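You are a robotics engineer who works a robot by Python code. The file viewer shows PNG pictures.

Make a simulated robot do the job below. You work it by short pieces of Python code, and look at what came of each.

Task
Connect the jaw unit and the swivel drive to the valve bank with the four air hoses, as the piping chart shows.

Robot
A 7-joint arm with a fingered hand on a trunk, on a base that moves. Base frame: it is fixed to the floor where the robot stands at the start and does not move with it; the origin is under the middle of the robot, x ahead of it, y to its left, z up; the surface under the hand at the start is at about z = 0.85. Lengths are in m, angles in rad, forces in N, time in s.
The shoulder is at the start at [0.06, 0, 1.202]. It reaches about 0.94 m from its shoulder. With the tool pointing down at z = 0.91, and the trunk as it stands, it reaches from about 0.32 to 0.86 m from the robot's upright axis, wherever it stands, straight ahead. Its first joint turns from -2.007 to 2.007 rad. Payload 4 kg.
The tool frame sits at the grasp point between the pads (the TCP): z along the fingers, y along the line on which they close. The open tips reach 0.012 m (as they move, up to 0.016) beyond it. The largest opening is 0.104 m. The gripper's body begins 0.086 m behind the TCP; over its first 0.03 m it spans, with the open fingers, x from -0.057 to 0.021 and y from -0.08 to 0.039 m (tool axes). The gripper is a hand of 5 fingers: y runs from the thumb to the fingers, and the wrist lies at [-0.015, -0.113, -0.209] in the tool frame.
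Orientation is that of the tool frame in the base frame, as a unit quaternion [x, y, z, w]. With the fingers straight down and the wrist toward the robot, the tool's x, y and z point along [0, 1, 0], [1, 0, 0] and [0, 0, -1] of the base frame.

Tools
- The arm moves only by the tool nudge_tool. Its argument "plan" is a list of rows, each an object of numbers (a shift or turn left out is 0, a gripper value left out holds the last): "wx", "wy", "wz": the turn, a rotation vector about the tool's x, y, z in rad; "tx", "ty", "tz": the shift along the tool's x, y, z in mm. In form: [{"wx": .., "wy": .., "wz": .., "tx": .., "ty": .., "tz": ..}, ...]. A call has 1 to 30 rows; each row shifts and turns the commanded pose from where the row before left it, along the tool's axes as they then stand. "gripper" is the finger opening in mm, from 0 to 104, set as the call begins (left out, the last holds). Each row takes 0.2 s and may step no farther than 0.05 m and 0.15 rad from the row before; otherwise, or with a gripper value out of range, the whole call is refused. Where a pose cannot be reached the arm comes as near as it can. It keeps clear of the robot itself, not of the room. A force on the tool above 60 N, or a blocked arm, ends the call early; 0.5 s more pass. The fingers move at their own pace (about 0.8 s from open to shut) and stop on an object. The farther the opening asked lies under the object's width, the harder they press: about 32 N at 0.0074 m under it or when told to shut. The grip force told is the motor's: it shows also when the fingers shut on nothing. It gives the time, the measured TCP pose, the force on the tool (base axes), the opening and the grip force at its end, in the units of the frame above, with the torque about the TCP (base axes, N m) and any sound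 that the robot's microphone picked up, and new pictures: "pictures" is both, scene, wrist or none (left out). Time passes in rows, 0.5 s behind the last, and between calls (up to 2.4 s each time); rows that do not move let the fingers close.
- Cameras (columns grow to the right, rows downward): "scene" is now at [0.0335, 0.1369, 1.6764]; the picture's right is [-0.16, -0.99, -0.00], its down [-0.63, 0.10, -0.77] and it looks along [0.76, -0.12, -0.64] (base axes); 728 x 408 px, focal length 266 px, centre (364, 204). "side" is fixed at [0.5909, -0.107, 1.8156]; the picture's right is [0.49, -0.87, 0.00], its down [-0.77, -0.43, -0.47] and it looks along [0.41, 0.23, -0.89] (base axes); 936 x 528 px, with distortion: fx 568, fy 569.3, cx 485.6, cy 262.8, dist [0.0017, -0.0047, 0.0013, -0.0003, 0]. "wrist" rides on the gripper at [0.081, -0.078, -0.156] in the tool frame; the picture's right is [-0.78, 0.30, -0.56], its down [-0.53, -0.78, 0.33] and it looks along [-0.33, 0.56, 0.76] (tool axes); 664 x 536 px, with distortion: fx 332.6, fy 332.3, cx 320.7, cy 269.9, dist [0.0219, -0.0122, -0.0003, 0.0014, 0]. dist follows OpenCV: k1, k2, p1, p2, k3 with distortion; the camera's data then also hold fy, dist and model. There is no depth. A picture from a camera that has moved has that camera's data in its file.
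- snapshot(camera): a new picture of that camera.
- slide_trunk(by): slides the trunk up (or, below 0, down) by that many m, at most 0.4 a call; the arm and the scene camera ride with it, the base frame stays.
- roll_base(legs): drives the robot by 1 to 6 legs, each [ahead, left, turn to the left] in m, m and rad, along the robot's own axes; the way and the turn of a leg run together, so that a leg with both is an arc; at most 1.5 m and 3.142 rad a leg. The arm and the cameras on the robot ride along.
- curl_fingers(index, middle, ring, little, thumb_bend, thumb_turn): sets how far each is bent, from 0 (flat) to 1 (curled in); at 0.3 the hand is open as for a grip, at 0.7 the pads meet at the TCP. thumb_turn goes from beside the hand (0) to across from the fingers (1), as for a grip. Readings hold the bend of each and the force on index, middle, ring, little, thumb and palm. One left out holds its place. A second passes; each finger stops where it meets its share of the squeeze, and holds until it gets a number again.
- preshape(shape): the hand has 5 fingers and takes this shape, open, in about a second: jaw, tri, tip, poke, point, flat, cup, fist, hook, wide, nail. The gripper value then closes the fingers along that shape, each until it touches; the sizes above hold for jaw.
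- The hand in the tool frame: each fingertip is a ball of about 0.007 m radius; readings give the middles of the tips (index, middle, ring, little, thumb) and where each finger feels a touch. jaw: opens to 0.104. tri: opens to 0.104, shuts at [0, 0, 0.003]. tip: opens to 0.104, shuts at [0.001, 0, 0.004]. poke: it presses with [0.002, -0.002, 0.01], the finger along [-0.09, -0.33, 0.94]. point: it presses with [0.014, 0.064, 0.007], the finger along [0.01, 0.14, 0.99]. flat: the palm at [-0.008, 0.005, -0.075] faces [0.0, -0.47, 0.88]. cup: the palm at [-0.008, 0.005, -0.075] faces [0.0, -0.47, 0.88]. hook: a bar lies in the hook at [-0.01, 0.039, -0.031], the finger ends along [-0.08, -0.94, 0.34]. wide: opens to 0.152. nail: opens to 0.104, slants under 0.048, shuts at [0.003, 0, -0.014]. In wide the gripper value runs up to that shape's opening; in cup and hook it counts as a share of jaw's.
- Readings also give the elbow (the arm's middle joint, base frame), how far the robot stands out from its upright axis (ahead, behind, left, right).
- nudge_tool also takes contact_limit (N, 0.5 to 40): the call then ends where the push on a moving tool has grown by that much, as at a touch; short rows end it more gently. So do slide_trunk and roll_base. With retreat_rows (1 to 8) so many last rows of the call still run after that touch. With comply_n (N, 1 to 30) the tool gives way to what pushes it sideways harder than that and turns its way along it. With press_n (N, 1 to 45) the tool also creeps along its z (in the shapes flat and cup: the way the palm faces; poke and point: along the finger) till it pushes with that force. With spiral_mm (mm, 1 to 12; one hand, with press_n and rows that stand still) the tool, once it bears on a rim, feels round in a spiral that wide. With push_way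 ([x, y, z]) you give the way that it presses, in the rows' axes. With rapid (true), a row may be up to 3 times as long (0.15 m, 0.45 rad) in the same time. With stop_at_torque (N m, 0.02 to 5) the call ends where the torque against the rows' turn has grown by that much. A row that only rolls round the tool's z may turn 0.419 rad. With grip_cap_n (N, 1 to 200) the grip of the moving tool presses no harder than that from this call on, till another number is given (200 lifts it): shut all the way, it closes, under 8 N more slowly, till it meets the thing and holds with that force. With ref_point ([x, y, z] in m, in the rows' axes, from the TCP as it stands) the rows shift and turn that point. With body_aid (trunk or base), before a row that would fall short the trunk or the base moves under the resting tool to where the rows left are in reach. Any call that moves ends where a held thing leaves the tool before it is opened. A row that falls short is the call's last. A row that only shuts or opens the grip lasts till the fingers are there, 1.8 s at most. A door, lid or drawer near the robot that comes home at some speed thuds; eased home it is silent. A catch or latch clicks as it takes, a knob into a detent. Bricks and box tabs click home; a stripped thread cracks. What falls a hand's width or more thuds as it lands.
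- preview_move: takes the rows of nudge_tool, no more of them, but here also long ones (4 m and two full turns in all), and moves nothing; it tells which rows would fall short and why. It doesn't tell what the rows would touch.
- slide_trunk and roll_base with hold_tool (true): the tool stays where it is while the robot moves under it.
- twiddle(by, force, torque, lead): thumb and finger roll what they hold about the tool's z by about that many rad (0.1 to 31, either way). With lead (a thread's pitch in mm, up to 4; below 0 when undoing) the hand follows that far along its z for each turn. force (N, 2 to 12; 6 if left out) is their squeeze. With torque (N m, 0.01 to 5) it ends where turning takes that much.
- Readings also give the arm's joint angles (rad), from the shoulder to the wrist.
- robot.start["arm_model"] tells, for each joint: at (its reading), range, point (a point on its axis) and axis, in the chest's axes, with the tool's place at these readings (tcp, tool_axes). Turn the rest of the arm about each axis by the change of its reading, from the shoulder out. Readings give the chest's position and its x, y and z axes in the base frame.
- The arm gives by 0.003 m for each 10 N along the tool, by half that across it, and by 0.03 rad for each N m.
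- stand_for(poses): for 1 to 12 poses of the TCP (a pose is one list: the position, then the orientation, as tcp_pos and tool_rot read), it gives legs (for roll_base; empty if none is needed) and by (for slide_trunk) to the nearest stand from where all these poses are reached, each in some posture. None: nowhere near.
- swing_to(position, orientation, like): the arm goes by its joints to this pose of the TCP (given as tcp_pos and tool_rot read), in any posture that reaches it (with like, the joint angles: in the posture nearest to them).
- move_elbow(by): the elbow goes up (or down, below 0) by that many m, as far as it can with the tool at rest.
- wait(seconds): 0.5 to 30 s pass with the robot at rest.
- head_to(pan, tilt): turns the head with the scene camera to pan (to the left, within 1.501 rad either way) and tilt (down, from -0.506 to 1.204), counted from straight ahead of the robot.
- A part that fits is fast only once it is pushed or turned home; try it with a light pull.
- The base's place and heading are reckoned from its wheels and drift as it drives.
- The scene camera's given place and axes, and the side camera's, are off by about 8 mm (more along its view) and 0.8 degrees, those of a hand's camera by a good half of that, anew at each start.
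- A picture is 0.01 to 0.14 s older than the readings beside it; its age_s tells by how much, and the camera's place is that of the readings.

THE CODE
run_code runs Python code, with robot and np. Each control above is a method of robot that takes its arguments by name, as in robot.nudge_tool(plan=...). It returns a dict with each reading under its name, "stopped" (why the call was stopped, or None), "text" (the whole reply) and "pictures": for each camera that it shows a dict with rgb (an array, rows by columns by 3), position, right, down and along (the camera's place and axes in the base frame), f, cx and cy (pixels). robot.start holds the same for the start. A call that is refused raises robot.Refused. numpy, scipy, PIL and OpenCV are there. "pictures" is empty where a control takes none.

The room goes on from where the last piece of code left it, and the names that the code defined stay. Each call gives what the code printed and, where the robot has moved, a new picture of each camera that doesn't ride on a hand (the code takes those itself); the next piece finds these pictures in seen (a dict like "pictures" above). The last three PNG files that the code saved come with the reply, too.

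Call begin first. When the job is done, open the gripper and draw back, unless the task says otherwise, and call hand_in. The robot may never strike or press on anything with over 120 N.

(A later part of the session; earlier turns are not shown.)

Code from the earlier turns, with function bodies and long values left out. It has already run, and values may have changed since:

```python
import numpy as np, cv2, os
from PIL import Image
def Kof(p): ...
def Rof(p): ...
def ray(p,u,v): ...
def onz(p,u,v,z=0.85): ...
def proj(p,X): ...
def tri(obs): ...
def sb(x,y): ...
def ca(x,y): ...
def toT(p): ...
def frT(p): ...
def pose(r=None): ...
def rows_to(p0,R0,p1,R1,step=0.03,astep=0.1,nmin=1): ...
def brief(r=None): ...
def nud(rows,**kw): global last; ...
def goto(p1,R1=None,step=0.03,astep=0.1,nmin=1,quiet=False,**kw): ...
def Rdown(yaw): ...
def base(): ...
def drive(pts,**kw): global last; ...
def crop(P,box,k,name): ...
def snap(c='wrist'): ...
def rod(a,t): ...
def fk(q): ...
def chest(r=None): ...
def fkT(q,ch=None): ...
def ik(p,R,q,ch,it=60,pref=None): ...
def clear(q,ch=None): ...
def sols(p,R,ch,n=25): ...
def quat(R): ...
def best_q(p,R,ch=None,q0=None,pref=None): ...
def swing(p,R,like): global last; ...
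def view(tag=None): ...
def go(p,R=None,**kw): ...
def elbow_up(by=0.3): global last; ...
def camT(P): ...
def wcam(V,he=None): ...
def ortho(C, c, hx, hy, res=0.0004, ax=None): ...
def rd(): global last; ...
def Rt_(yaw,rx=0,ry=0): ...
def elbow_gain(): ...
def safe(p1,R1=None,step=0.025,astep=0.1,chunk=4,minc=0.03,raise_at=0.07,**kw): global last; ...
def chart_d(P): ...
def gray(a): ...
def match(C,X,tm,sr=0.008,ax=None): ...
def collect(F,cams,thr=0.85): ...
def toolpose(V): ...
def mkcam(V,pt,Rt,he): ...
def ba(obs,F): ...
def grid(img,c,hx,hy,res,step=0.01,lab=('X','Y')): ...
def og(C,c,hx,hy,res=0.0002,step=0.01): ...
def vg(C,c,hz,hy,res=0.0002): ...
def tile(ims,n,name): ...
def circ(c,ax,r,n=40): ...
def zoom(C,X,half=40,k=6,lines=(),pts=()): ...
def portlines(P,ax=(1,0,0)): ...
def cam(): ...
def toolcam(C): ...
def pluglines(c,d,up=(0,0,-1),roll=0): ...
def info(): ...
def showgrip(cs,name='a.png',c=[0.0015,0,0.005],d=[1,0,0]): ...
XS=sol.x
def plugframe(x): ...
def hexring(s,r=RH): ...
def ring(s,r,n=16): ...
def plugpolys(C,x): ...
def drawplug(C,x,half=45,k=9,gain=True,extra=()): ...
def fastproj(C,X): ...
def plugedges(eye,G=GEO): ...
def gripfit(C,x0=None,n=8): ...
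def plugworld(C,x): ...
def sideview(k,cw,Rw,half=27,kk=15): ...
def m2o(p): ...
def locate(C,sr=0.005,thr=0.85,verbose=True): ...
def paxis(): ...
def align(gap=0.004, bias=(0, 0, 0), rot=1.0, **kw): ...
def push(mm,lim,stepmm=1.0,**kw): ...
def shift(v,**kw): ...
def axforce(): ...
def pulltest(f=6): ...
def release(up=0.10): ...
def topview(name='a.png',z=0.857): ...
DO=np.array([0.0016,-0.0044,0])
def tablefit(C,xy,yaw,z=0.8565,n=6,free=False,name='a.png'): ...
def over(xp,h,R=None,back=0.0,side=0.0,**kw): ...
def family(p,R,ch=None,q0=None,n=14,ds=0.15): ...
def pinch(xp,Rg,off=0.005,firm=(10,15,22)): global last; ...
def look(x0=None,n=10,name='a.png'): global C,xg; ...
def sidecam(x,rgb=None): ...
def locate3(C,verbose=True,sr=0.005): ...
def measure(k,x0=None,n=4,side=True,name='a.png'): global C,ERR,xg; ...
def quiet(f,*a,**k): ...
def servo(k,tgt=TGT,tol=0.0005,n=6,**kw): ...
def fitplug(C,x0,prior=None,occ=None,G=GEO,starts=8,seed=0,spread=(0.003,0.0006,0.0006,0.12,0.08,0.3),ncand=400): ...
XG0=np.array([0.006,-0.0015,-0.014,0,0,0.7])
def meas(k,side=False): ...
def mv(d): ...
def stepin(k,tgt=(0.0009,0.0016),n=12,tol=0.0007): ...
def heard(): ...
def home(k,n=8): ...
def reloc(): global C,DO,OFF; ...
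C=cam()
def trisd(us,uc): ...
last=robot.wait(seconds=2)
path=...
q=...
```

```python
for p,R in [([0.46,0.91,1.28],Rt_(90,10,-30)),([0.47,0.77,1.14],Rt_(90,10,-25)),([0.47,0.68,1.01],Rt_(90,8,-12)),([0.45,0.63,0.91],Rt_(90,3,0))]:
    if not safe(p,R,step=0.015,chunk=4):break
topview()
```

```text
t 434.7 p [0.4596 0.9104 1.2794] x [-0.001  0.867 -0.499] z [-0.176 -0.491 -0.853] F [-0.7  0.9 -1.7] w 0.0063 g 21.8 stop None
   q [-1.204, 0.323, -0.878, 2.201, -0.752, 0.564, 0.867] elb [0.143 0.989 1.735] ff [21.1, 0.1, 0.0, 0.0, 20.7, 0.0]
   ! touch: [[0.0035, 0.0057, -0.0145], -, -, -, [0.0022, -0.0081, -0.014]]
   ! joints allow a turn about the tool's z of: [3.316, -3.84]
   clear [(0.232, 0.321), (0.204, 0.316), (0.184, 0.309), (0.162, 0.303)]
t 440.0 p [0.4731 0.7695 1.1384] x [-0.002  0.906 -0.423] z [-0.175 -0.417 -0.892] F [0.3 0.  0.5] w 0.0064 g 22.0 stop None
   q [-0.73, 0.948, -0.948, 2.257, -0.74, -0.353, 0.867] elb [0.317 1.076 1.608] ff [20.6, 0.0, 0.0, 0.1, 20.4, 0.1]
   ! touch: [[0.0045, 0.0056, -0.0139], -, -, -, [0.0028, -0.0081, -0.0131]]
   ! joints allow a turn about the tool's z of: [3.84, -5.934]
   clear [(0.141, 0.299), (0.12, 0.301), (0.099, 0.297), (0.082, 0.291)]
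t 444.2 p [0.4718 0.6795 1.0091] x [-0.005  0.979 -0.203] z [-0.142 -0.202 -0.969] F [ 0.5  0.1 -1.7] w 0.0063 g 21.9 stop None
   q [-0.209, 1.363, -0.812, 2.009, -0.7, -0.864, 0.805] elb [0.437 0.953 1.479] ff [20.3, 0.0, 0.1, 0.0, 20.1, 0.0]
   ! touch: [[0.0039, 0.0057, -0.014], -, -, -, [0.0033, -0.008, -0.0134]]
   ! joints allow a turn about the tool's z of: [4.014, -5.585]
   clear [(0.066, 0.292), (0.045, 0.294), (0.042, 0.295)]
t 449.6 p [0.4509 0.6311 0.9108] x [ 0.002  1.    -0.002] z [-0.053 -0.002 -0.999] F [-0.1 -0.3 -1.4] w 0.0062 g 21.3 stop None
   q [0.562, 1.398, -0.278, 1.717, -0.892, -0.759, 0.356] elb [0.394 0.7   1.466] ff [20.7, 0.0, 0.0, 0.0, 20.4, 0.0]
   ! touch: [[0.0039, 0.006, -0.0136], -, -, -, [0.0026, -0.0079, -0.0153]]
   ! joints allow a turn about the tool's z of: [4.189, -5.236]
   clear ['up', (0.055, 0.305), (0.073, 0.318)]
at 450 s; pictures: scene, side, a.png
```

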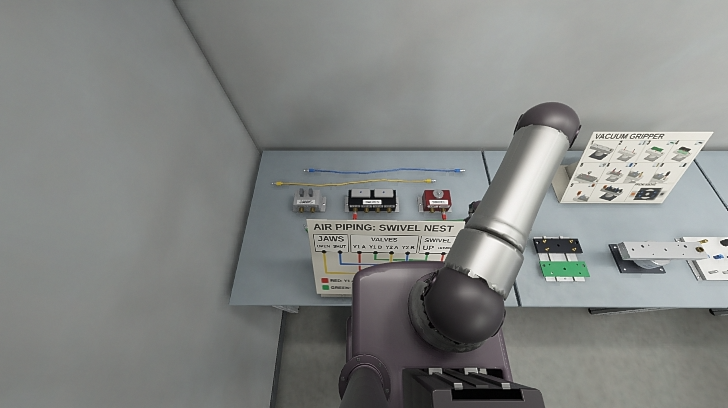

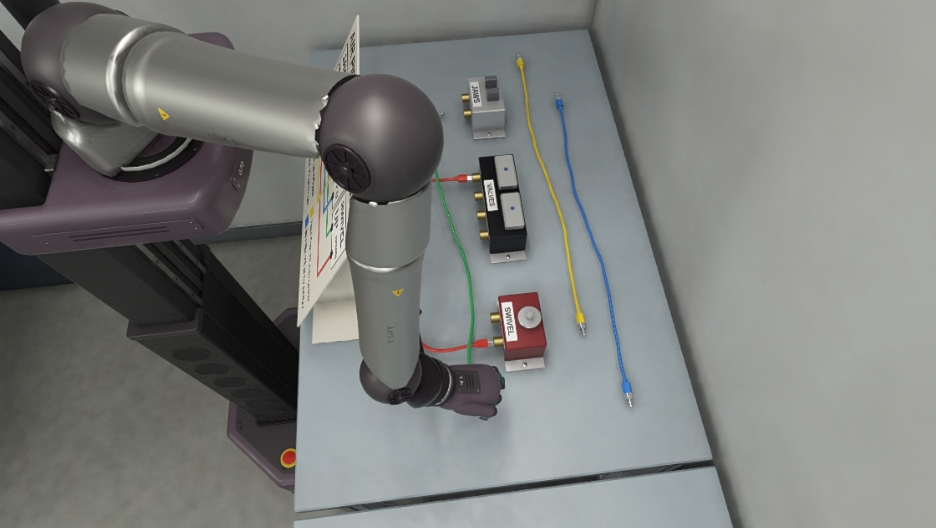

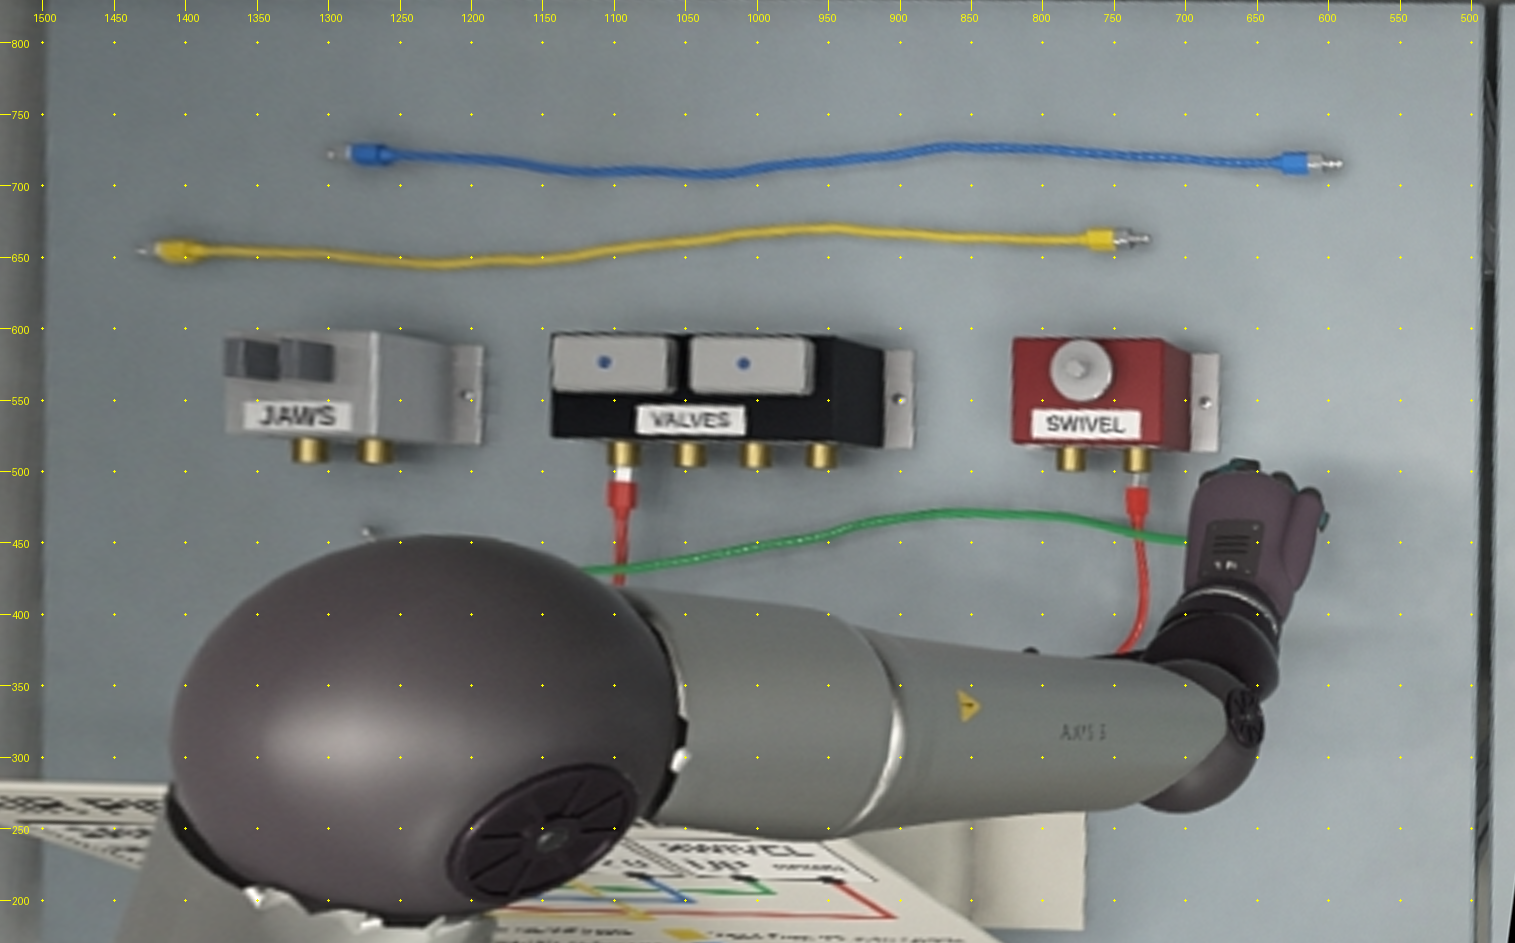

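```python
safe([0.405,0.585,0.865],Rt_(90,0,0),step=0.012,chunk=5)
nud([dict(tz=2)]*12,contact_limit=2);brief()
nud([{}]*4,gripper=26,grip_cap_n=200)
p,R=pose();safe(p+[0,0,0.07],step=0.012)
safe([0.44,0.60,0.95],Rdown(0),chunk=5)
safe([0.41,0.60,0.92],Rdown(-88),chunk=5)
C=cam();tile([og(C,[0.41,0.59,0.8565],0.05,0.08,0.0002)],1,'a.png');Image.fromarray(C['rgb']).save('b.png')
```

```text
t 452.1 p [0.4052 0.5839 0.8633] x [-0.002  1.     0.003] z [ 0.003  0.003 -1.   ] F [ 0.2 -0.2 -0.4] w 0.0062 g 22.1 stop None
   q [0.721, 1.567, -0.323, 1.574, -0.955, -0.894, 0.311] elb [0.366 0.651 1.404] ff [20.8, 0.1, 0.1, 0.0, 20.4, 0.0]
   ! touch: [[0.0043, 0.0067, -0.0137], -, -, -, [0.0023, -0.0081, -0.0144]]
   ! joints allow a turn about the tool's z of: [6.283, -5.061]
   clear [(0.078, 0.345), (0.088, 0.37)]
t 455.2 p [0.4048 0.584  0.8445] x [-0.002  1.     0.003] z [ 0.003  0.003 -1.   ] F [0.1 0.2 1.6] w 0.0073 g 21.5 stop stopped in row 12: the force on the tool changed by as much as was asked; the commanded pose now lies on the row's line, as far along as the tool got
   q [0.73, 1.62, -0.316, 1.524, -0.944, -0.887, 0.305] elb [0.364 0.652 1.385] ff [22.6, 0.1, 0.0, 0.0, 21.5, 0.1]
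   ! touch: [[0.0033, 0.0059, -0.0141], -, -, -, [0.0032, -0.0082, -0.0145]]
   ! joints allow a turn about the tool's z of: [6.283, -5.061]
   ! stopped in row 12: the force on the tool changed by as much as was asked; the commanded pose now lies on the row's line, as far along as the tool got
t 459.4 p [0.404  0.587  0.9152] x [-0.002  1.     0.001] z [ 0.003  0.001 -1.   ] F [0.6 0.6 0.2] w 0.0265 g 0.1 stop None
   q [0.703, 1.422, -0.344, 1.714, -0.995, -0.906, 0.325] elb [0.365 0.657 1.454] ff [0.0, 0.1, 0.1, 0.1, 0.0, 0.1]
   ! joints allow a turn about the tool's z of: [1.571, -5.061]
   clear [(0.085, 0.372), (0.073, 0.372)]
t 465.1 p [0.4409 0.5978 0.9509] x [ 1.    -0.002  0.006] z [ 0.006 -0.004 -1.   ] F [ 0.1 -0.5  0. ] w 0.0265 g 0.1 stop None
   q [0.045, 1.374, -0.475, 1.787, 1.091, -0.199, 0.356] elb [0.448 0.869 1.472] ff [0.0, 0.0, 0.1, 0.0, 0.1, 0.0]
   ! joints allow a turn about the tool's z of: [0.0, -6.283]
   clear [(0.072, 0.361), (0.053, 0.355), (0.036, 0.316), (0.058, 0.265)]
t 470.4 p [0.4112 0.5998 0.9195] x [ 0.034 -0.999 -0.003] z [-0.003  0.003 -1.   ] F [ 0.5 -0.5  0.7] w 0.0265 g 0.1 stop None
   q [-0.075, 1.873, -1.11, 1.236, 1.087, 1.304, 2.086] elb [0.434 0.909 1.304] ff [0.1, 0.1, 0.0, 0.0, 0.0, 0.0]
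   ! joints allow a turn about the tool's z of: [1.222, -1.222]
   clear [(0.074, 0.246), (0.076, 0.243), (0.073, 0.259), (0.072, 0.251)]
at 471 s; pictures: scene, side, a.png, b.png
```

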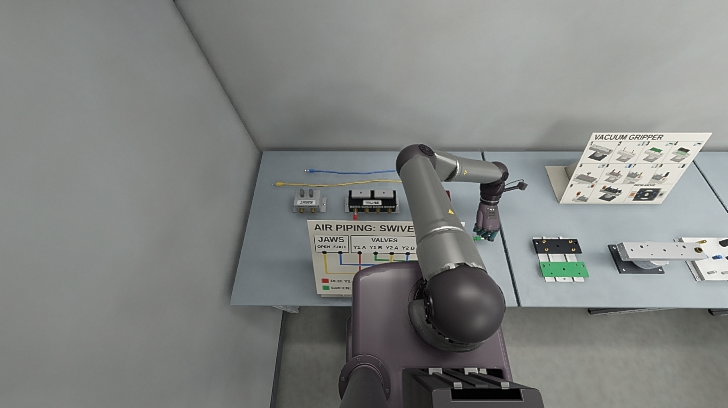

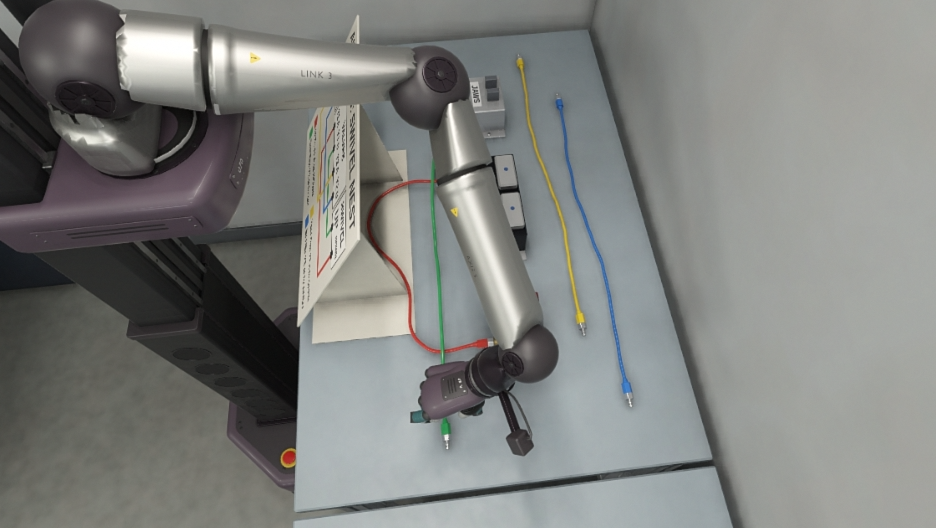

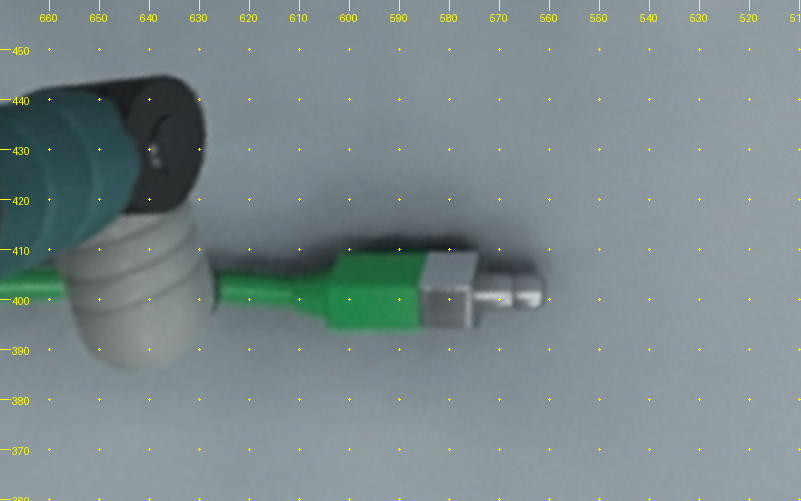

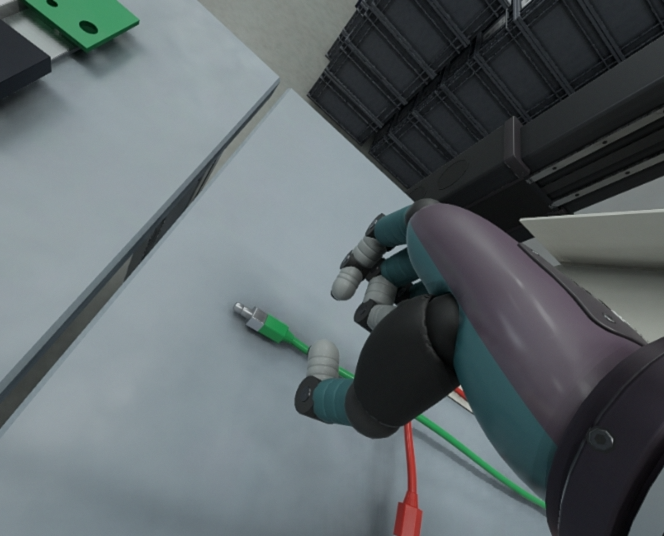

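```python
xp=tablefit(C,(0.402,0.588),-91)
safe([0.42,0.58,1.10],Rdown(-60),chunk=4)
elbow_up(0.25)
def swingcheck(q1):
    q0=np.array(last['joint angles']);L=[]
    for t in np.linspace(0,1,11):
        q=q0+(q1-q0)*t;L.append(np.r_[fkT(q)[0],clear(q)])
    print(np.array(L).round(2).T)
pt,Rt=np.array([0.42,0.58,1.08]),Rdown(-75)
q,e=ik(pt,Rt,[0.8,1.1,0.35,1.4,2.3,-1.24,-0.17],chest());print(q,e);swingcheck(q)
```

```text
tablefit [-115, -114, -114, -114, -114, -114, -100] [0.4016 0.5882 0.8565] [-90.1  -1.6   2.8]
t 473.5 p [0.4213 0.5811 1.0996] x [ 0.499 -0.867 -0.003] z [ 0.     0.004 -1.   ] F [0.2 0.7 0.1] w 0.0265 g 0.1 stop None
   q [-0.279, 1.553, -1.307, 1.637, 0.901, 1.175, 1.482] elb [0.439 0.98  1.401] ff [0.0, 0.0, 0.0, 0.0, 0.0, 0.0]
   ! joints allow a turn about the tool's z of: [1.92, -0.873]
   clear [(0.111, 0.256), (0.144, 0.253)]
t 475.7 p [0.4215 0.5804 1.0994] x [ 0.501 -0.865 -0.003] z [-0.002  0.002 -1.   ] F [ 0.2 -0.5  0.8] w 0.0265 g 0.0 stop None
   q [0.318, 0.955, -0.271, 1.635, -0.405, 0.956, 2.396] elb [0.372 0.793 1.6  ] ff [0.0, 0.1, 0.1, 0.0, 0.0, 0.1]
   ! out of reach, approached as far as the arm can: row 1
   clear (0.159, 0.251)
[ 0.8189  1.0679  0.3851  1.5154  2.314  -1.2781 -0.2781] 1.56234012584226e-05
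[[0.42 0.49 0.56 0.62 0.65 0.66 0.64 0.59 0.53 0.47 0.42]
 [0.58 0.62 0.64 0.63 0.6  0.56 0.52 0.49 0.48 0.52 0.58]
 [1.1  1.07 1.06 1.07 1.09 1.11 1.12 1.11 1.1  1.08 1.08]
 [0.16 0.17 0.18 0.19 0.19 0.19 0.19 0.2  0.2  0.2  0.17]
 [0.25 0.23 0.22 0.2  0.19 0.18 0.2  0.24 0.25 0.25 0.25]]
at 476 s; pictures: scene, side, a.png
```

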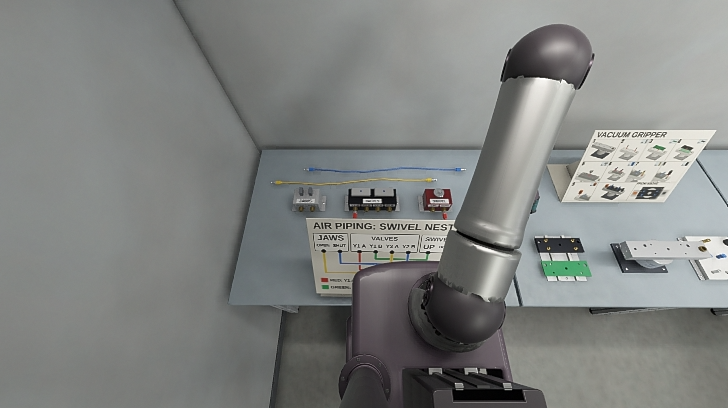

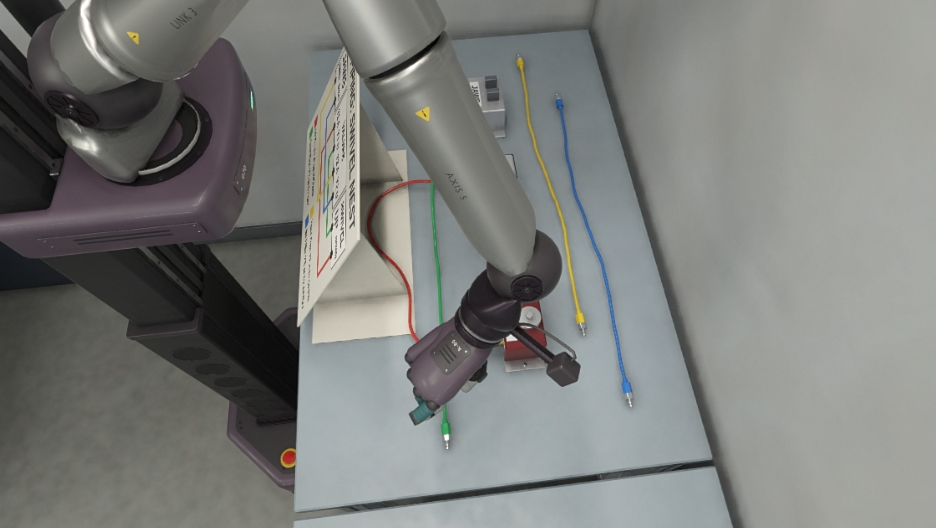

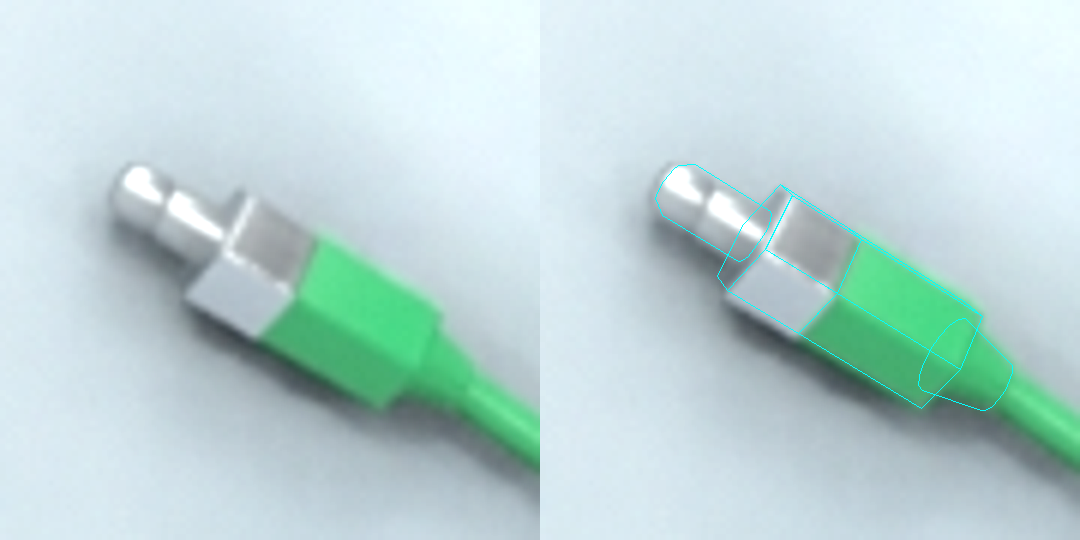

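```python
try: swing(pt,Rt,q)
except robot.Refused as ex:
    print(ex)
if last['joint angles'][5]<0:
    Rg=Rdown(-90)
    safe(xp[:3]-Rg@[0.005,0,-0.0135]+[0,0,0.06],Rg)
    goto(xp[:3]-Rg@[0.005,0,-0.0135]+[0,0,0.02],Rg,step=0.015)
    C=cam();xp=tablefit(C,xp[:2],-90,name='b.png')
    ok=pinch(xp,Rdown(np.degrees(xp[3])));print(ok);look(XG0)
```

```text
t 480.0 p [0.4196 0.5806 1.0793] x [ 0.256 -0.967 -0.002] z [ 0.     0.002 -1.   ] F [-0.6 -0.1 -0.3] w 0.0261 g 0.0 stop None
   q [0.834, 1.072, 0.408, 1.52, 2.299, -1.286, -0.264] elb [0.308 0.657 1.558] ff [0.1, 0.1, 0.0, 0.1, 0.1, 0.1]
t 483.4 p [0.4035 0.5923 0.9036] x [-0.002 -1.    -0.004] z [ 0.008  0.004 -1.   ] F [-0.6  0.2  0.1] w 0.0261 g 0.1 stop None
   q [0.817, 1.508, 0.344, 1.236, 2.32, -1.157, -0.068] elb [0.341 0.629 1.416] ff [0.1, 0.0, 0.1, 0.0, 0.0, 0.0]
   ! joints allow a turn about the tool's z of: [3.491, -6.283]
   clear [(0.173, 0.254), (0.147, 0.262)]
t 484.6 p [0.4009 0.5934 0.8622] x [-0.006 -1.    -0.001] z [-0.002  0.001 -1.   ] F [ 0.2 -0.1 -0.1] w 0.0261 g 0.1 stop None
   q [0.799, 1.621, 0.337, 1.127, 2.307, -1.152, -0.077] elb [0.346 0.634 1.38 ] ff [0.1, 0.1, 0.1, 0.1, 0.0, 0.0]
   ! joints allow a turn about the tool's z of: [3.491, -6.283]
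  tablefit [-113, -113, -113, -113, -113, -113, -102] [0.4017 0.5887 0.8566] [-90.1  -1.7   2.5]
t 487.8 p [0.4    0.5921 0.8431] x [ 0.004 -1.    -0.001] z [-0.004  0.001 -1.   ] F [-0.8 -0.6  4.3] w 0.0268 g 0.0 stop None
   q [0.792, 1.676, 0.333, 1.072, 2.297, -1.148, -0.089] elb [0.345 0.635 1.361] ff [2.9, 0.0, 0.0, 0.0, 0.8, 0.0]
   ! mean force: [-0.16, 0.46, 1.37]
   ! touch: [[0.0064, 0.0162, -0.0075], -, -, -, [0.0012, -0.0212, -0.0077]]
   ! joints allow a turn about the tool's z of: [3.491, -6.283]
   tips [[0.0015, 0.0196, -0.0141], [-0.0082, -0.0036, -0.0482], [0.0025, -0.0201, -0.0154]] touch [[0.0064, 0.0162, -0.0075], None, None, None, [0.0012, -0.0212, -0.0077]]
t 489.6 p [0.4002 0.5922 0.8431] x [ 0.004 -1.    -0.001] z [-0.004  0.001 -1.   ] F [-0.5 -0.2  3.3] w 0.0116 g 4.8 stop None
   q [0.792, 1.676, 0.333, 1.072, 2.297, -1.148, -0.089] elb [0.345 0.636 1.362] ff [7.9, 0.0, 0.0, 0.0, 5.2, 0.0]
   ! mean force: [-0.16, 0.29, 2.8]
   ! touch: [[0.0039, 0.01, -0.0124], -, -, -, [0.0032, -0.0096, -0.0143]]
   ! joints allow a turn about the tool's z of: [3.491, -6.283]
   tips [[0.0035, 0.0118, -0.0134], [-0.008, -0.0037, -0.0561], [0.003, -0.0141, -0.0151]] touch [[0.0039, 0.01, -0.0124], None, None, None, [0.0032, -0.0096, -0.0143]]
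t 493.9 p [0.3994 0.5916 0.8559] x [ 0.004 -1.    -0.003] z [-0.001  0.003 -1.   ] F [-0.4 -0.4 -1. ] w 0.0081 g 22.3 stop None
   q [0.801, 1.637, 0.337, 1.114, 2.295, -1.15, -0.082] elb [0.347 0.632 1.372] ff [18.7, 0.0, 0.0, 0.0, 18.7, 0.1]
   ! mean force: [0.13, 0.23, -0.09]
   ! touch: [[0.0024, 0.0057, -0.0146], -, -, -, [0.0039, -0.009, -0.0133]]
   ! joints allow a turn about the tool's z of: [3.491, -6.283]
   tips [[0.0043, 0.0104, -0.0139], [-0.0079, -0.0016, -0.0589], [0.0027, -0.0132, -0.0149]] touch [[0.0024, 0.0057, -0.0146], None, None, None, [0.0039, -0.009, -0.0133]]
True
  fit -90.2 [  5.9  -2.  -13. ] [ 1.2 -0.5 47.8] tip [ 31.9  -1.5 -12.8]
  fit -89.2 [  5.7  -2.4 -12.8] [ 1.9 -0.8 52.1] tip [ 31.7  -1.5 -12.4]
  fit -88.9 [  5.8  -2.  -13. ] [ 1.4 -0.8 47.4] tip [ 31.8  -1.4 -12.6]
  fit -88.9 [  5.8  -2.  -13. ] [ 1.4 -0.8 47.4] tip [ 31.8  -1.3 -12.6]
at 494 s; pictures: scene, side, b.png, a.png
```

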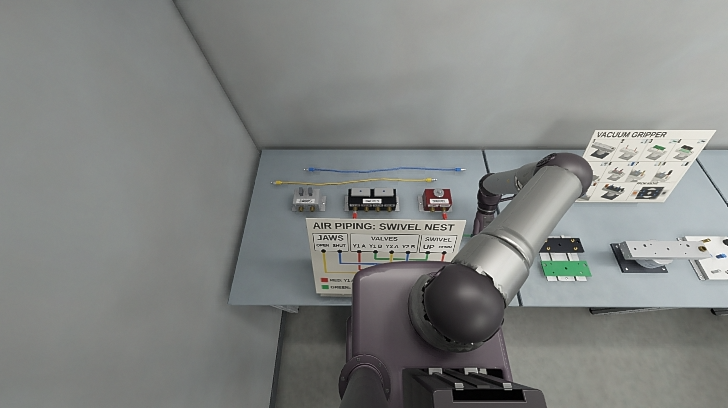

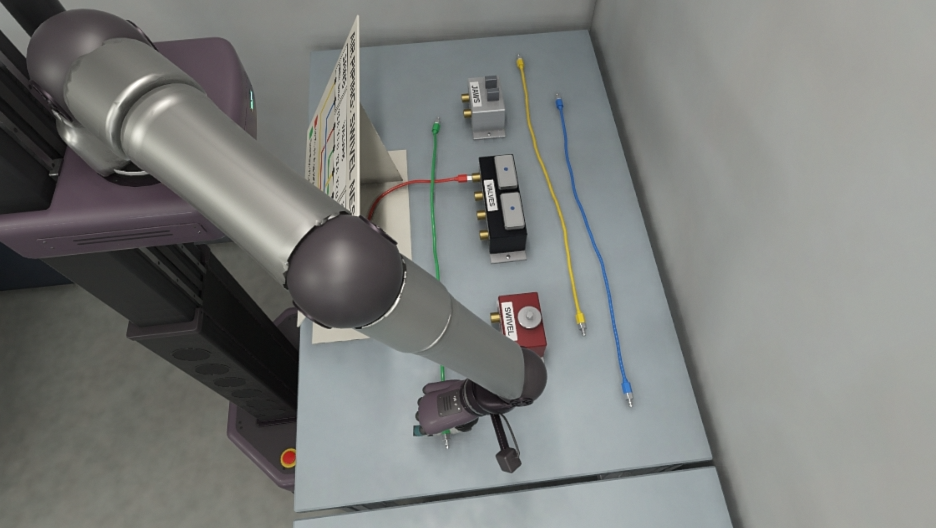

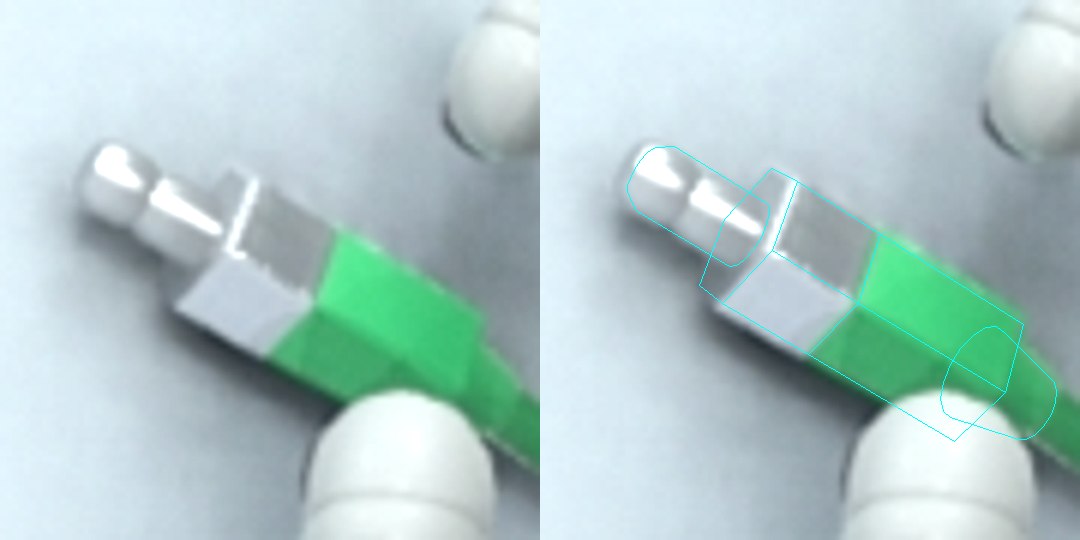

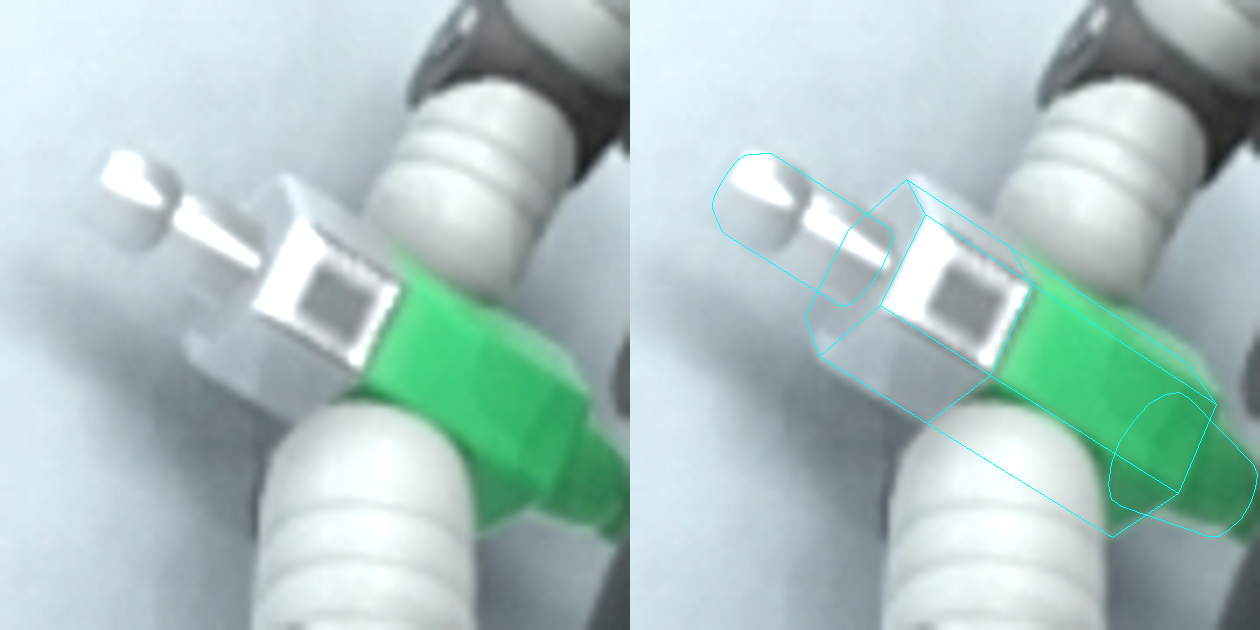

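```python
safe([0.41,0.60,0.905],Rdown(-80),step=0.015)
safe([0.435,0.68,0.91],Rdown(-40),step=0.015,astep=0.08,chunk=5)
safe([0.452,0.767,0.905],Rdown(-1),step=0.015,astep=0.08,chunk=5)
safe([0.455,0.767,0.872],Rdown(-1),step=0.01)
topview('b.png');measure('UP',x0=XG0,n=8)
```

```text
t 495.7 p [0.4106 0.6012 0.9071] x [ 0.172 -0.985  0.005] z [-0.003 -0.005 -1.   ] F [-1.   0.3 -0.8] w 0.0081 g 22.0 stop None
   q [0.764, 1.491, 0.342, 1.288, 2.227, -1.138, -0.099] elb [0.353 0.644 1.423] ff [18.8, 0.0, 0.0, 0.0, 18.7, 0.1]
   ! touch: [[0.0028, 0.0062, -0.0149], -, -, -, [0.0032, -0.0093, -0.0135]]
   ! joints allow a turn about the tool's z of: [3.665, -6.283]
   clear [(0.136, 0.255)]
t 498.7 p [0.4334 0.6792 0.9121] x [ 0.769 -0.639 -0.003] z [-0.     0.004 -1.   ] F [-0.4  0.3  0.1] w 0.0075 g 21.4 stop None
   q [0.513, 1.405, 0.286, 1.593, 1.848, -0.956, -0.105] elb [0.403 0.711 1.452] ff [18.9, 0.0, 0.0, 0.0, 19.0, 0.1]
   ! touch: [[0.0036, 0.0064, -0.0149], -, -, -, [0.0023, -0.0077, -0.014]]
   ! joints allow a turn about the tool's z of: [4.189, -6.283]
   clear [(0.111, 0.249), (0.093, 0.236)]
t 502.4 p [0.4523 0.7661 0.9047] x [ 1.    -0.015  0.006] z [ 0.006 -0.004 -1.   ] F [-0.7 -0.4  0.8] w 0.0075 g 21.7 stop None
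   q [0.234, 1.393, 0.215, 1.799, 1.375, -0.866, 0.017] elb [0.436 0.803 1.457] ff [19.1, 0.0, 0.0, 0.0, 19.0, 0.1]
   ! touch: [[0.0042, 0.0052, -0.0149], -, -, -, [0.0036, -0.0078, -0.0137]]
   ! joints allow a turn about the tool's z of: [4.538, -6.283]
   clear [(0.082, 0.236), (0.061, 0.254)]
t 503.8 p [0.4544 0.765  0.8734] x [ 1.    -0.013  0.003] z [ 0.003 -0.005 -1.   ] F [-0.7 -0.5  0.2] w 0.0072 g 21.8 stop None
   q [0.22, 1.489, 0.202, 1.709, 1.365, -0.859, 0.023] elb [0.442 0.806 1.424] ff [19.5, 0.0, 0.0, 0.0, 18.8, 0.0]
   ! touch: [[0.0036, 0.0054, -0.015], -, -, -, [0.0041, -0.0088, -0.0143]]
   ! joints allow a turn about the tool's z of: [4.712, -6.283]
   clear [(0.064, 0.252)]
  fit -122.4 [  6.   -1.7 -13.5] [-0.8  0.9 44.8] tip [ 32.   -2.  -13.9]
  fit -122.4 [  5.9  -1.6 -13.3] [-0.8  0.9 44.8] tip [ 31.9  -2.  -13.8]
  fit -122.4 [  6.   -1.7 -13.5] [-0.9  1.1 44.7] tip [ 32.   -2.1 -14. ]
  fit -122.3 [  6.1  -1.8 -13.7] [-0.9  1.1 44.8] tip [ 32.1  -2.2 -14.2]
  locate3 [-0.4 -0.1  0.7] sd [0.1 0.3 0.5] n 26 2 edge 0.28 rms 0.48
  tip-port mm [-13.4  -0.5   1.3] yaw,pitch deg [0.6 1. ]
at 504 s; pictures: scene, side, b.png, a.png
```

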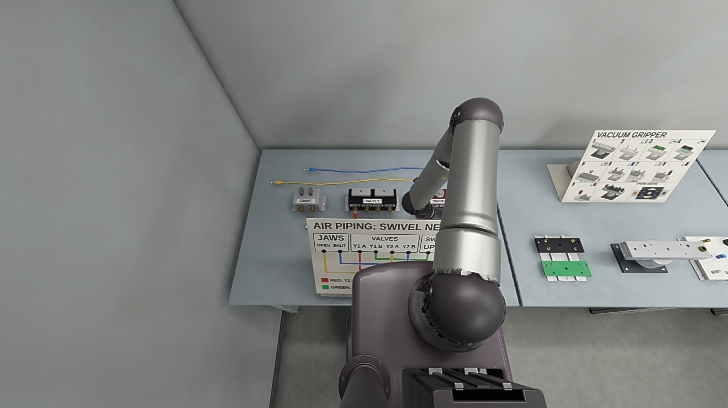

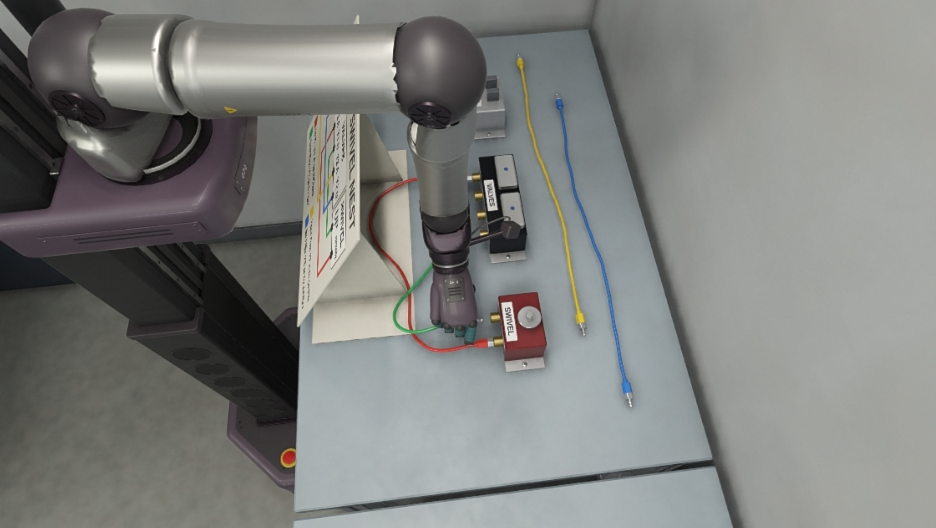

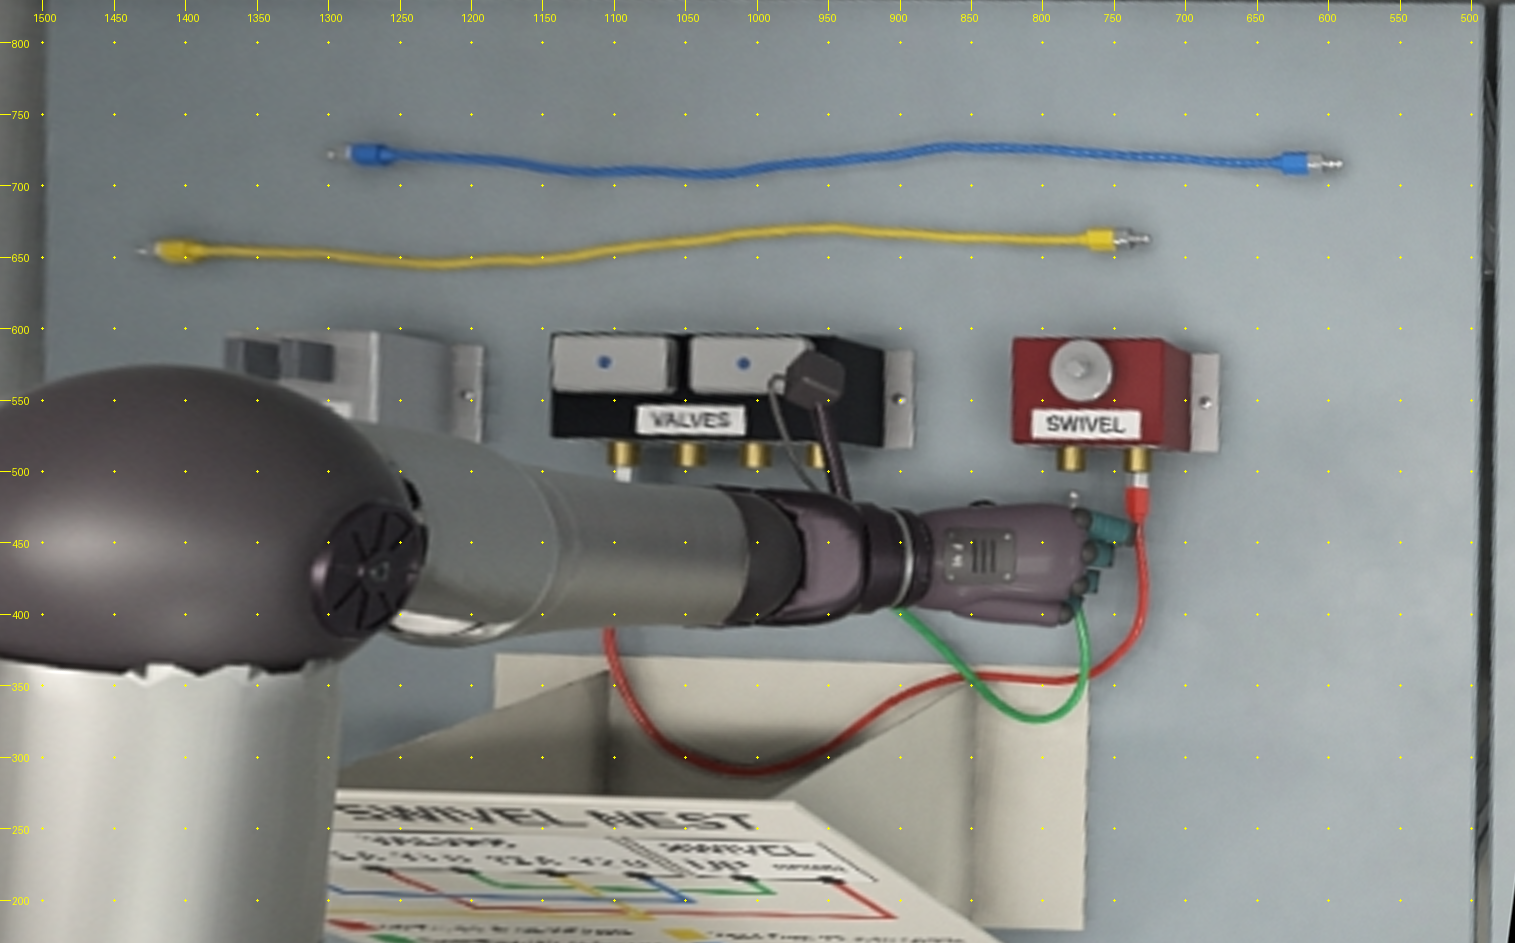

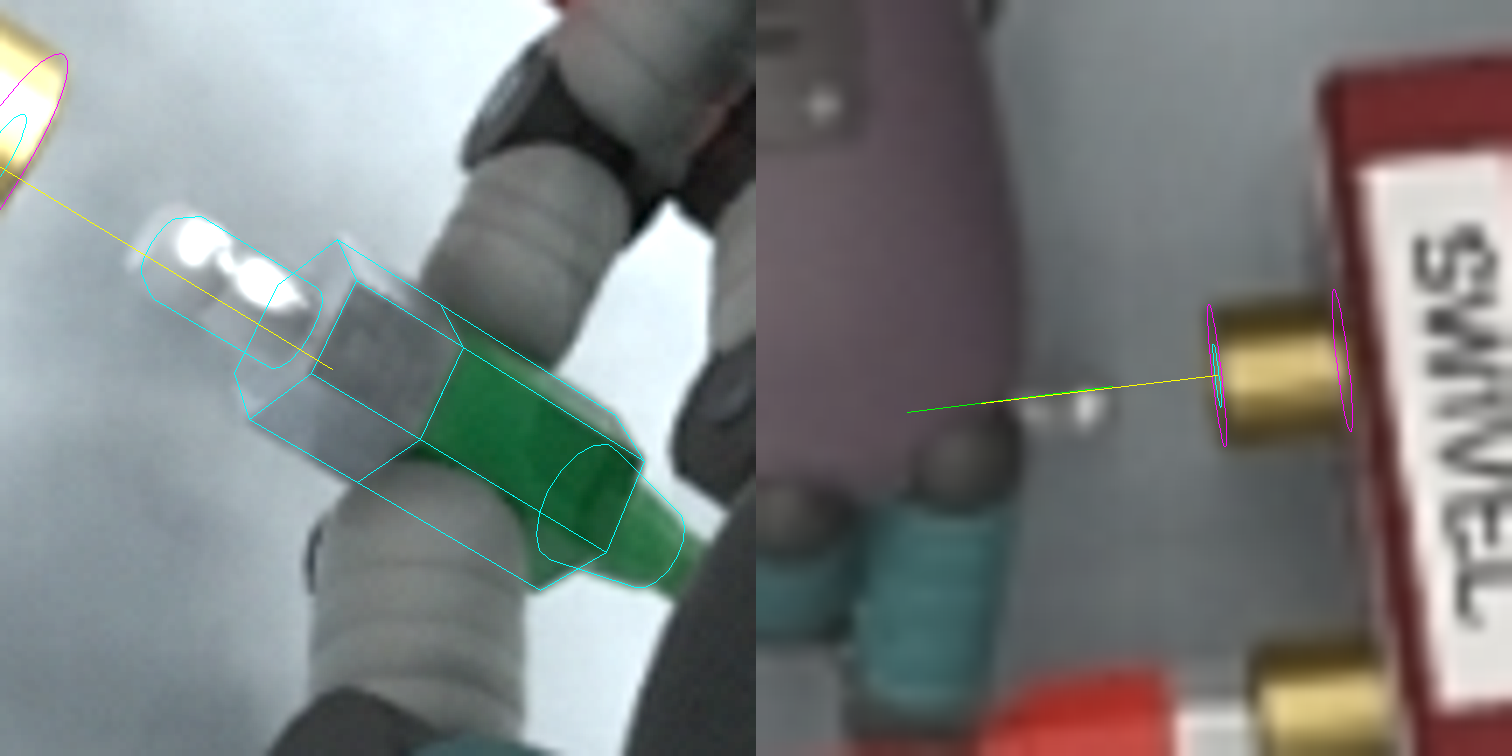

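```python
TG=(0.0011,0.0015)
def connect(k,tg=None):
    tg=tg or TG
    align(0.005,bias=(0,tg[0],tg[1]))
    if not stepin(k,tg,n=16):return 'not in'
    push(8,6);e,dd=meas(k)
    if e[0]<0.0035:return 'stuck early'
    if not home(k):return 'no snap'
    pulltest();e,dd=meas(k)
    return 'ok' if e[0]>0.0105 else 'came out'
print(connect('UP'))
```

```text
t 505.2 p [0.4605 0.7677 0.8717] x [ 1.    -0.022 -0.02 ] z [-0.021 -0.004 -1.   ] F [-0.6 -0.1  0.5] w 0.0072 g 21.9 stop None
   q [0.223, 1.489, 0.218, 1.674, 1.426, -0.867, -0.052] elb [0.442 0.807 1.424] ff [19.4, 0.0, 0.0, 0.1, 18.7, 0.0]
   ! touch: [[0.0043, 0.0065, -0.0147], -, -, -, [0.0039, -0.0083, -0.0135]]
   ! joints allow a turn about the tool's z of: [4.538, -6.283]
  m [-5.5  1.1  1.7] [0.7 0. ] F [-0.2 -0.  -0.1] tcp [0.4607 0.768  0.8725] g [  6.1  -1.8 -13.6] [-1.  1. 45.] -123.3  [-1.5  0.5 -0.6] 
  m [-3.   1.6  0.7] [ 3.3 -0.7] F [ 0.1 -0.2 -0.1] tcp [0.4635 0.7667 0.8731] g [  5.7  -1.9 -13.7] [-4.  1. 45.] -123.5  [-1.6 -0.   0.6] 
  m [-1.9  2.1  1.4] [ 3.2 -0.6] F [-0.1 -0.2 -0.1] tcp [0.465  0.7671 0.8731] g [  5.7  -1.9 -13.7] [-4.  1. 45.] -121.0  [-1.2 -0.1 -0.1] 
  m [-1.5  0.3  0.7] [ 3.1 -1.3] F [ 0.  -0.2  0.2] tcp [0.4666 0.7648 0.8733] g [  5.4  -1.8 -13.4] [-4. -0. 45.] -112.3  [-0.3 -0.8  0.3] 
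  m [-1.4  1.9  1.8] [ 3.3 -1.2] F [-0.3  0.5 -0.2] tcp [0.4658 0.7665 0.8733] g [  5.7  -1.9 -13.8] [-4.  0. 45.] -117.8  [-1.  -0.5 -0.4] 
  m [-1.3 -0.2  1.3] [ 0.9 -0.3] F [ 0.3  0.1 -0.2] tcp [0.4656 0.7655 0.8727] g [  5.8  -1.6 -13.5] [-2.  1. 46.] -113.0  [-1.2 -0.9 -0.5] 
  m [-2.4  1.1  0.6] [ 0.9 -0.7] F [-0.3 -0.  -0.1] tcp [0.4652 0.7666 0.8724] g [  5.6  -1.5 -13.3] [-2.  0. 47.] -117.3  [-0.6 -1.1 -0.3] 
  m [-2.3  0.2  2.3] [ 0.9 -0.1] F [ 0.2 -0.2 -0.1] tcp [0.4649 0.7664 0.8735] g [  5.8  -1.6 -13.5] [-2.  1. 46.] -119.4  [-0.8 -0.3 -0.4] 
  m [-1.1  2.1  2. ] [ 1.5 -0.4] F [-0.   0.   0.2] tcp [0.4655 0.7683 0.8735] g [  6.1  -1.8 -13.8] [-2.  1. 46.] -113.8  [-1.2  0.2 -0.1] 
  m [-1.3  1.7  0.9] [ 2.2 -0.5] F [-0.2 -0.  -0. ] tcp [0.4658 0.7668 0.8731] g [  5.9  -1.9 -13.4] [-3.  1. 45.] -115.2  [-0.8 -0.4  0.2] 
  m [-1.4  1.6  0.6] [ 2.2 -0.7] F [-0.2 -0.3 -0.3] tcp [0.4658 0.7668 0.8731] g [  5.8  -1.8 -13.2] [-3.  1. 45.] -113.9  [-0.8 -0.5  0.2] 
  m [-1.3  0.4  1.5] [ 2.3 -0.6] F [ 0.1 -0.2 -0.1] tcp [0.4661 0.7664 0.873 ] g [  5.9  -1.9 -13.2] [-3.  1. 45.] -111.8  [-0.6  0.4 -0.7] 
  m [1.2 1.1 1.3] [ 4.  -2.3] F [-1.2  1.  -0.4] tcp [0.4678 0.7652 0.8744] g [  5.7  -2.3 -13.4] [-5. -1. 44.] -110.7  [-1.6 -0.2  0.3] 
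t 526.2 p [0.472  0.7642 0.8741] x [ 1.    -0.022 -0.02 ] z [-0.02  -0.005 -1.   ] F [-1.9  0.1  0.4] w 0.0062 g 22.1 stop stopped in row 8: the force on the tool changed by as much as was asked; the commanded pose now lies on the row's line, as far along as the tool got
   q [0.227, 1.485, 0.222, 1.649, 1.447, -0.869, -0.089] elb [0.442 0.808 1.425] ff [20.3, 0.0, 0.0, 0.0, 19.4, 0.1]
   ! touch: [[0.0035, 0.0055, -0.0135], -, -, -, [0.0027, -0.0092, -0.0149]]
   ! joints allow a turn about the tool's z of: [4.538, -6.283]
   ! stopped in row 8: the force on the tool changed by as much as was asked; the commanded pose now lies on the row's line, as far along as the tool got
  m [4.6 2.7 3.7] [ 5.  -1.9] F [-2.6 -0.3 -0.5] tcp [0.4715 0.7649 0.8752] g [  6.3  -2.9 -14.9] [-6. -1. 44.] -109.0  [-0.7 -1.1  0.4] 
  m [4.3 2.3 3. ] [ 3.9 -2.6] F [-2.9  0.9  0.2] tcp [0.4713 0.7654 0.8753] g [  6.2  -2.6 -14.5] [-5. -1. 43.] -111.1  [-0.6 -1.   0.5] 
  push [-7.2 -0.5 -0.3] [] None 0.0059
  m [7.  2.2 2.8] [2.3 0.6] F [-8.4 -0.9  0.2] tcp [0.4736 0.7663 0.8733] g [  5.7  -2.2 -14.3] [-3.  2. 44.] -97.5  [-1.5 -1.1 -0.1] 
  push [-13.7  -1.4   1.1] [] None 0.0055
  m [7.5 1.2 1.7] [2.1 0.3] F [-14.1  -1.2   0.4] tcp [0.476  0.7666 0.8736] g [  4.1  -1.4 -13.2] [-3.  2. 43.] -98.4  [-1.2 -0.6  0.1] 
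  push [-17.4  -2.5  -1.2] [] None 0.0055
  m [8.7 1.8 2.6] [2.3 0.4] F [-17.4  -3.2  -1.4] tcp [0.478  0.7675 0.8724] g [  3.9  -1.7 -13.8] [-3.  2. 42.] -95.4  [-0.6  0.1 -1.3] 
  push [-18.4  -3.1  -2.5] ['heard: snap'] None 0.0051
  m [12.6  1.7  2.7] [0.9 2.1] F [-17.7  -3.5  -2.1] tcp [0.4826 0.7678 0.8733] g [  2.4  -1.9 -13.5] [-2.  3. 48.] -90.7  [-1.4  0.2 -0.1] 
   ax -17.5 [0.4826 0.7673 0.8728]
   ax -9.8 [0.4816 0.7672 0.8732]
   ax 0.6 [0.4811 0.7677 0.8736]
   ax 5.0 [0.4811 0.7674 0.8739]
  m [ 1.1 -1.4  0.5] [-7.1 -4.4] F [ 6.1 -2.5 -5.4] tcp [0.4806 0.7674 0.8738] g [ -6.2  -2.2 -13.3] [ 6. -3. 57.] -119.4  [-0.8 -0.4 -0.3] 
came out
at 542 s; pictures: scene, side, a.png
```

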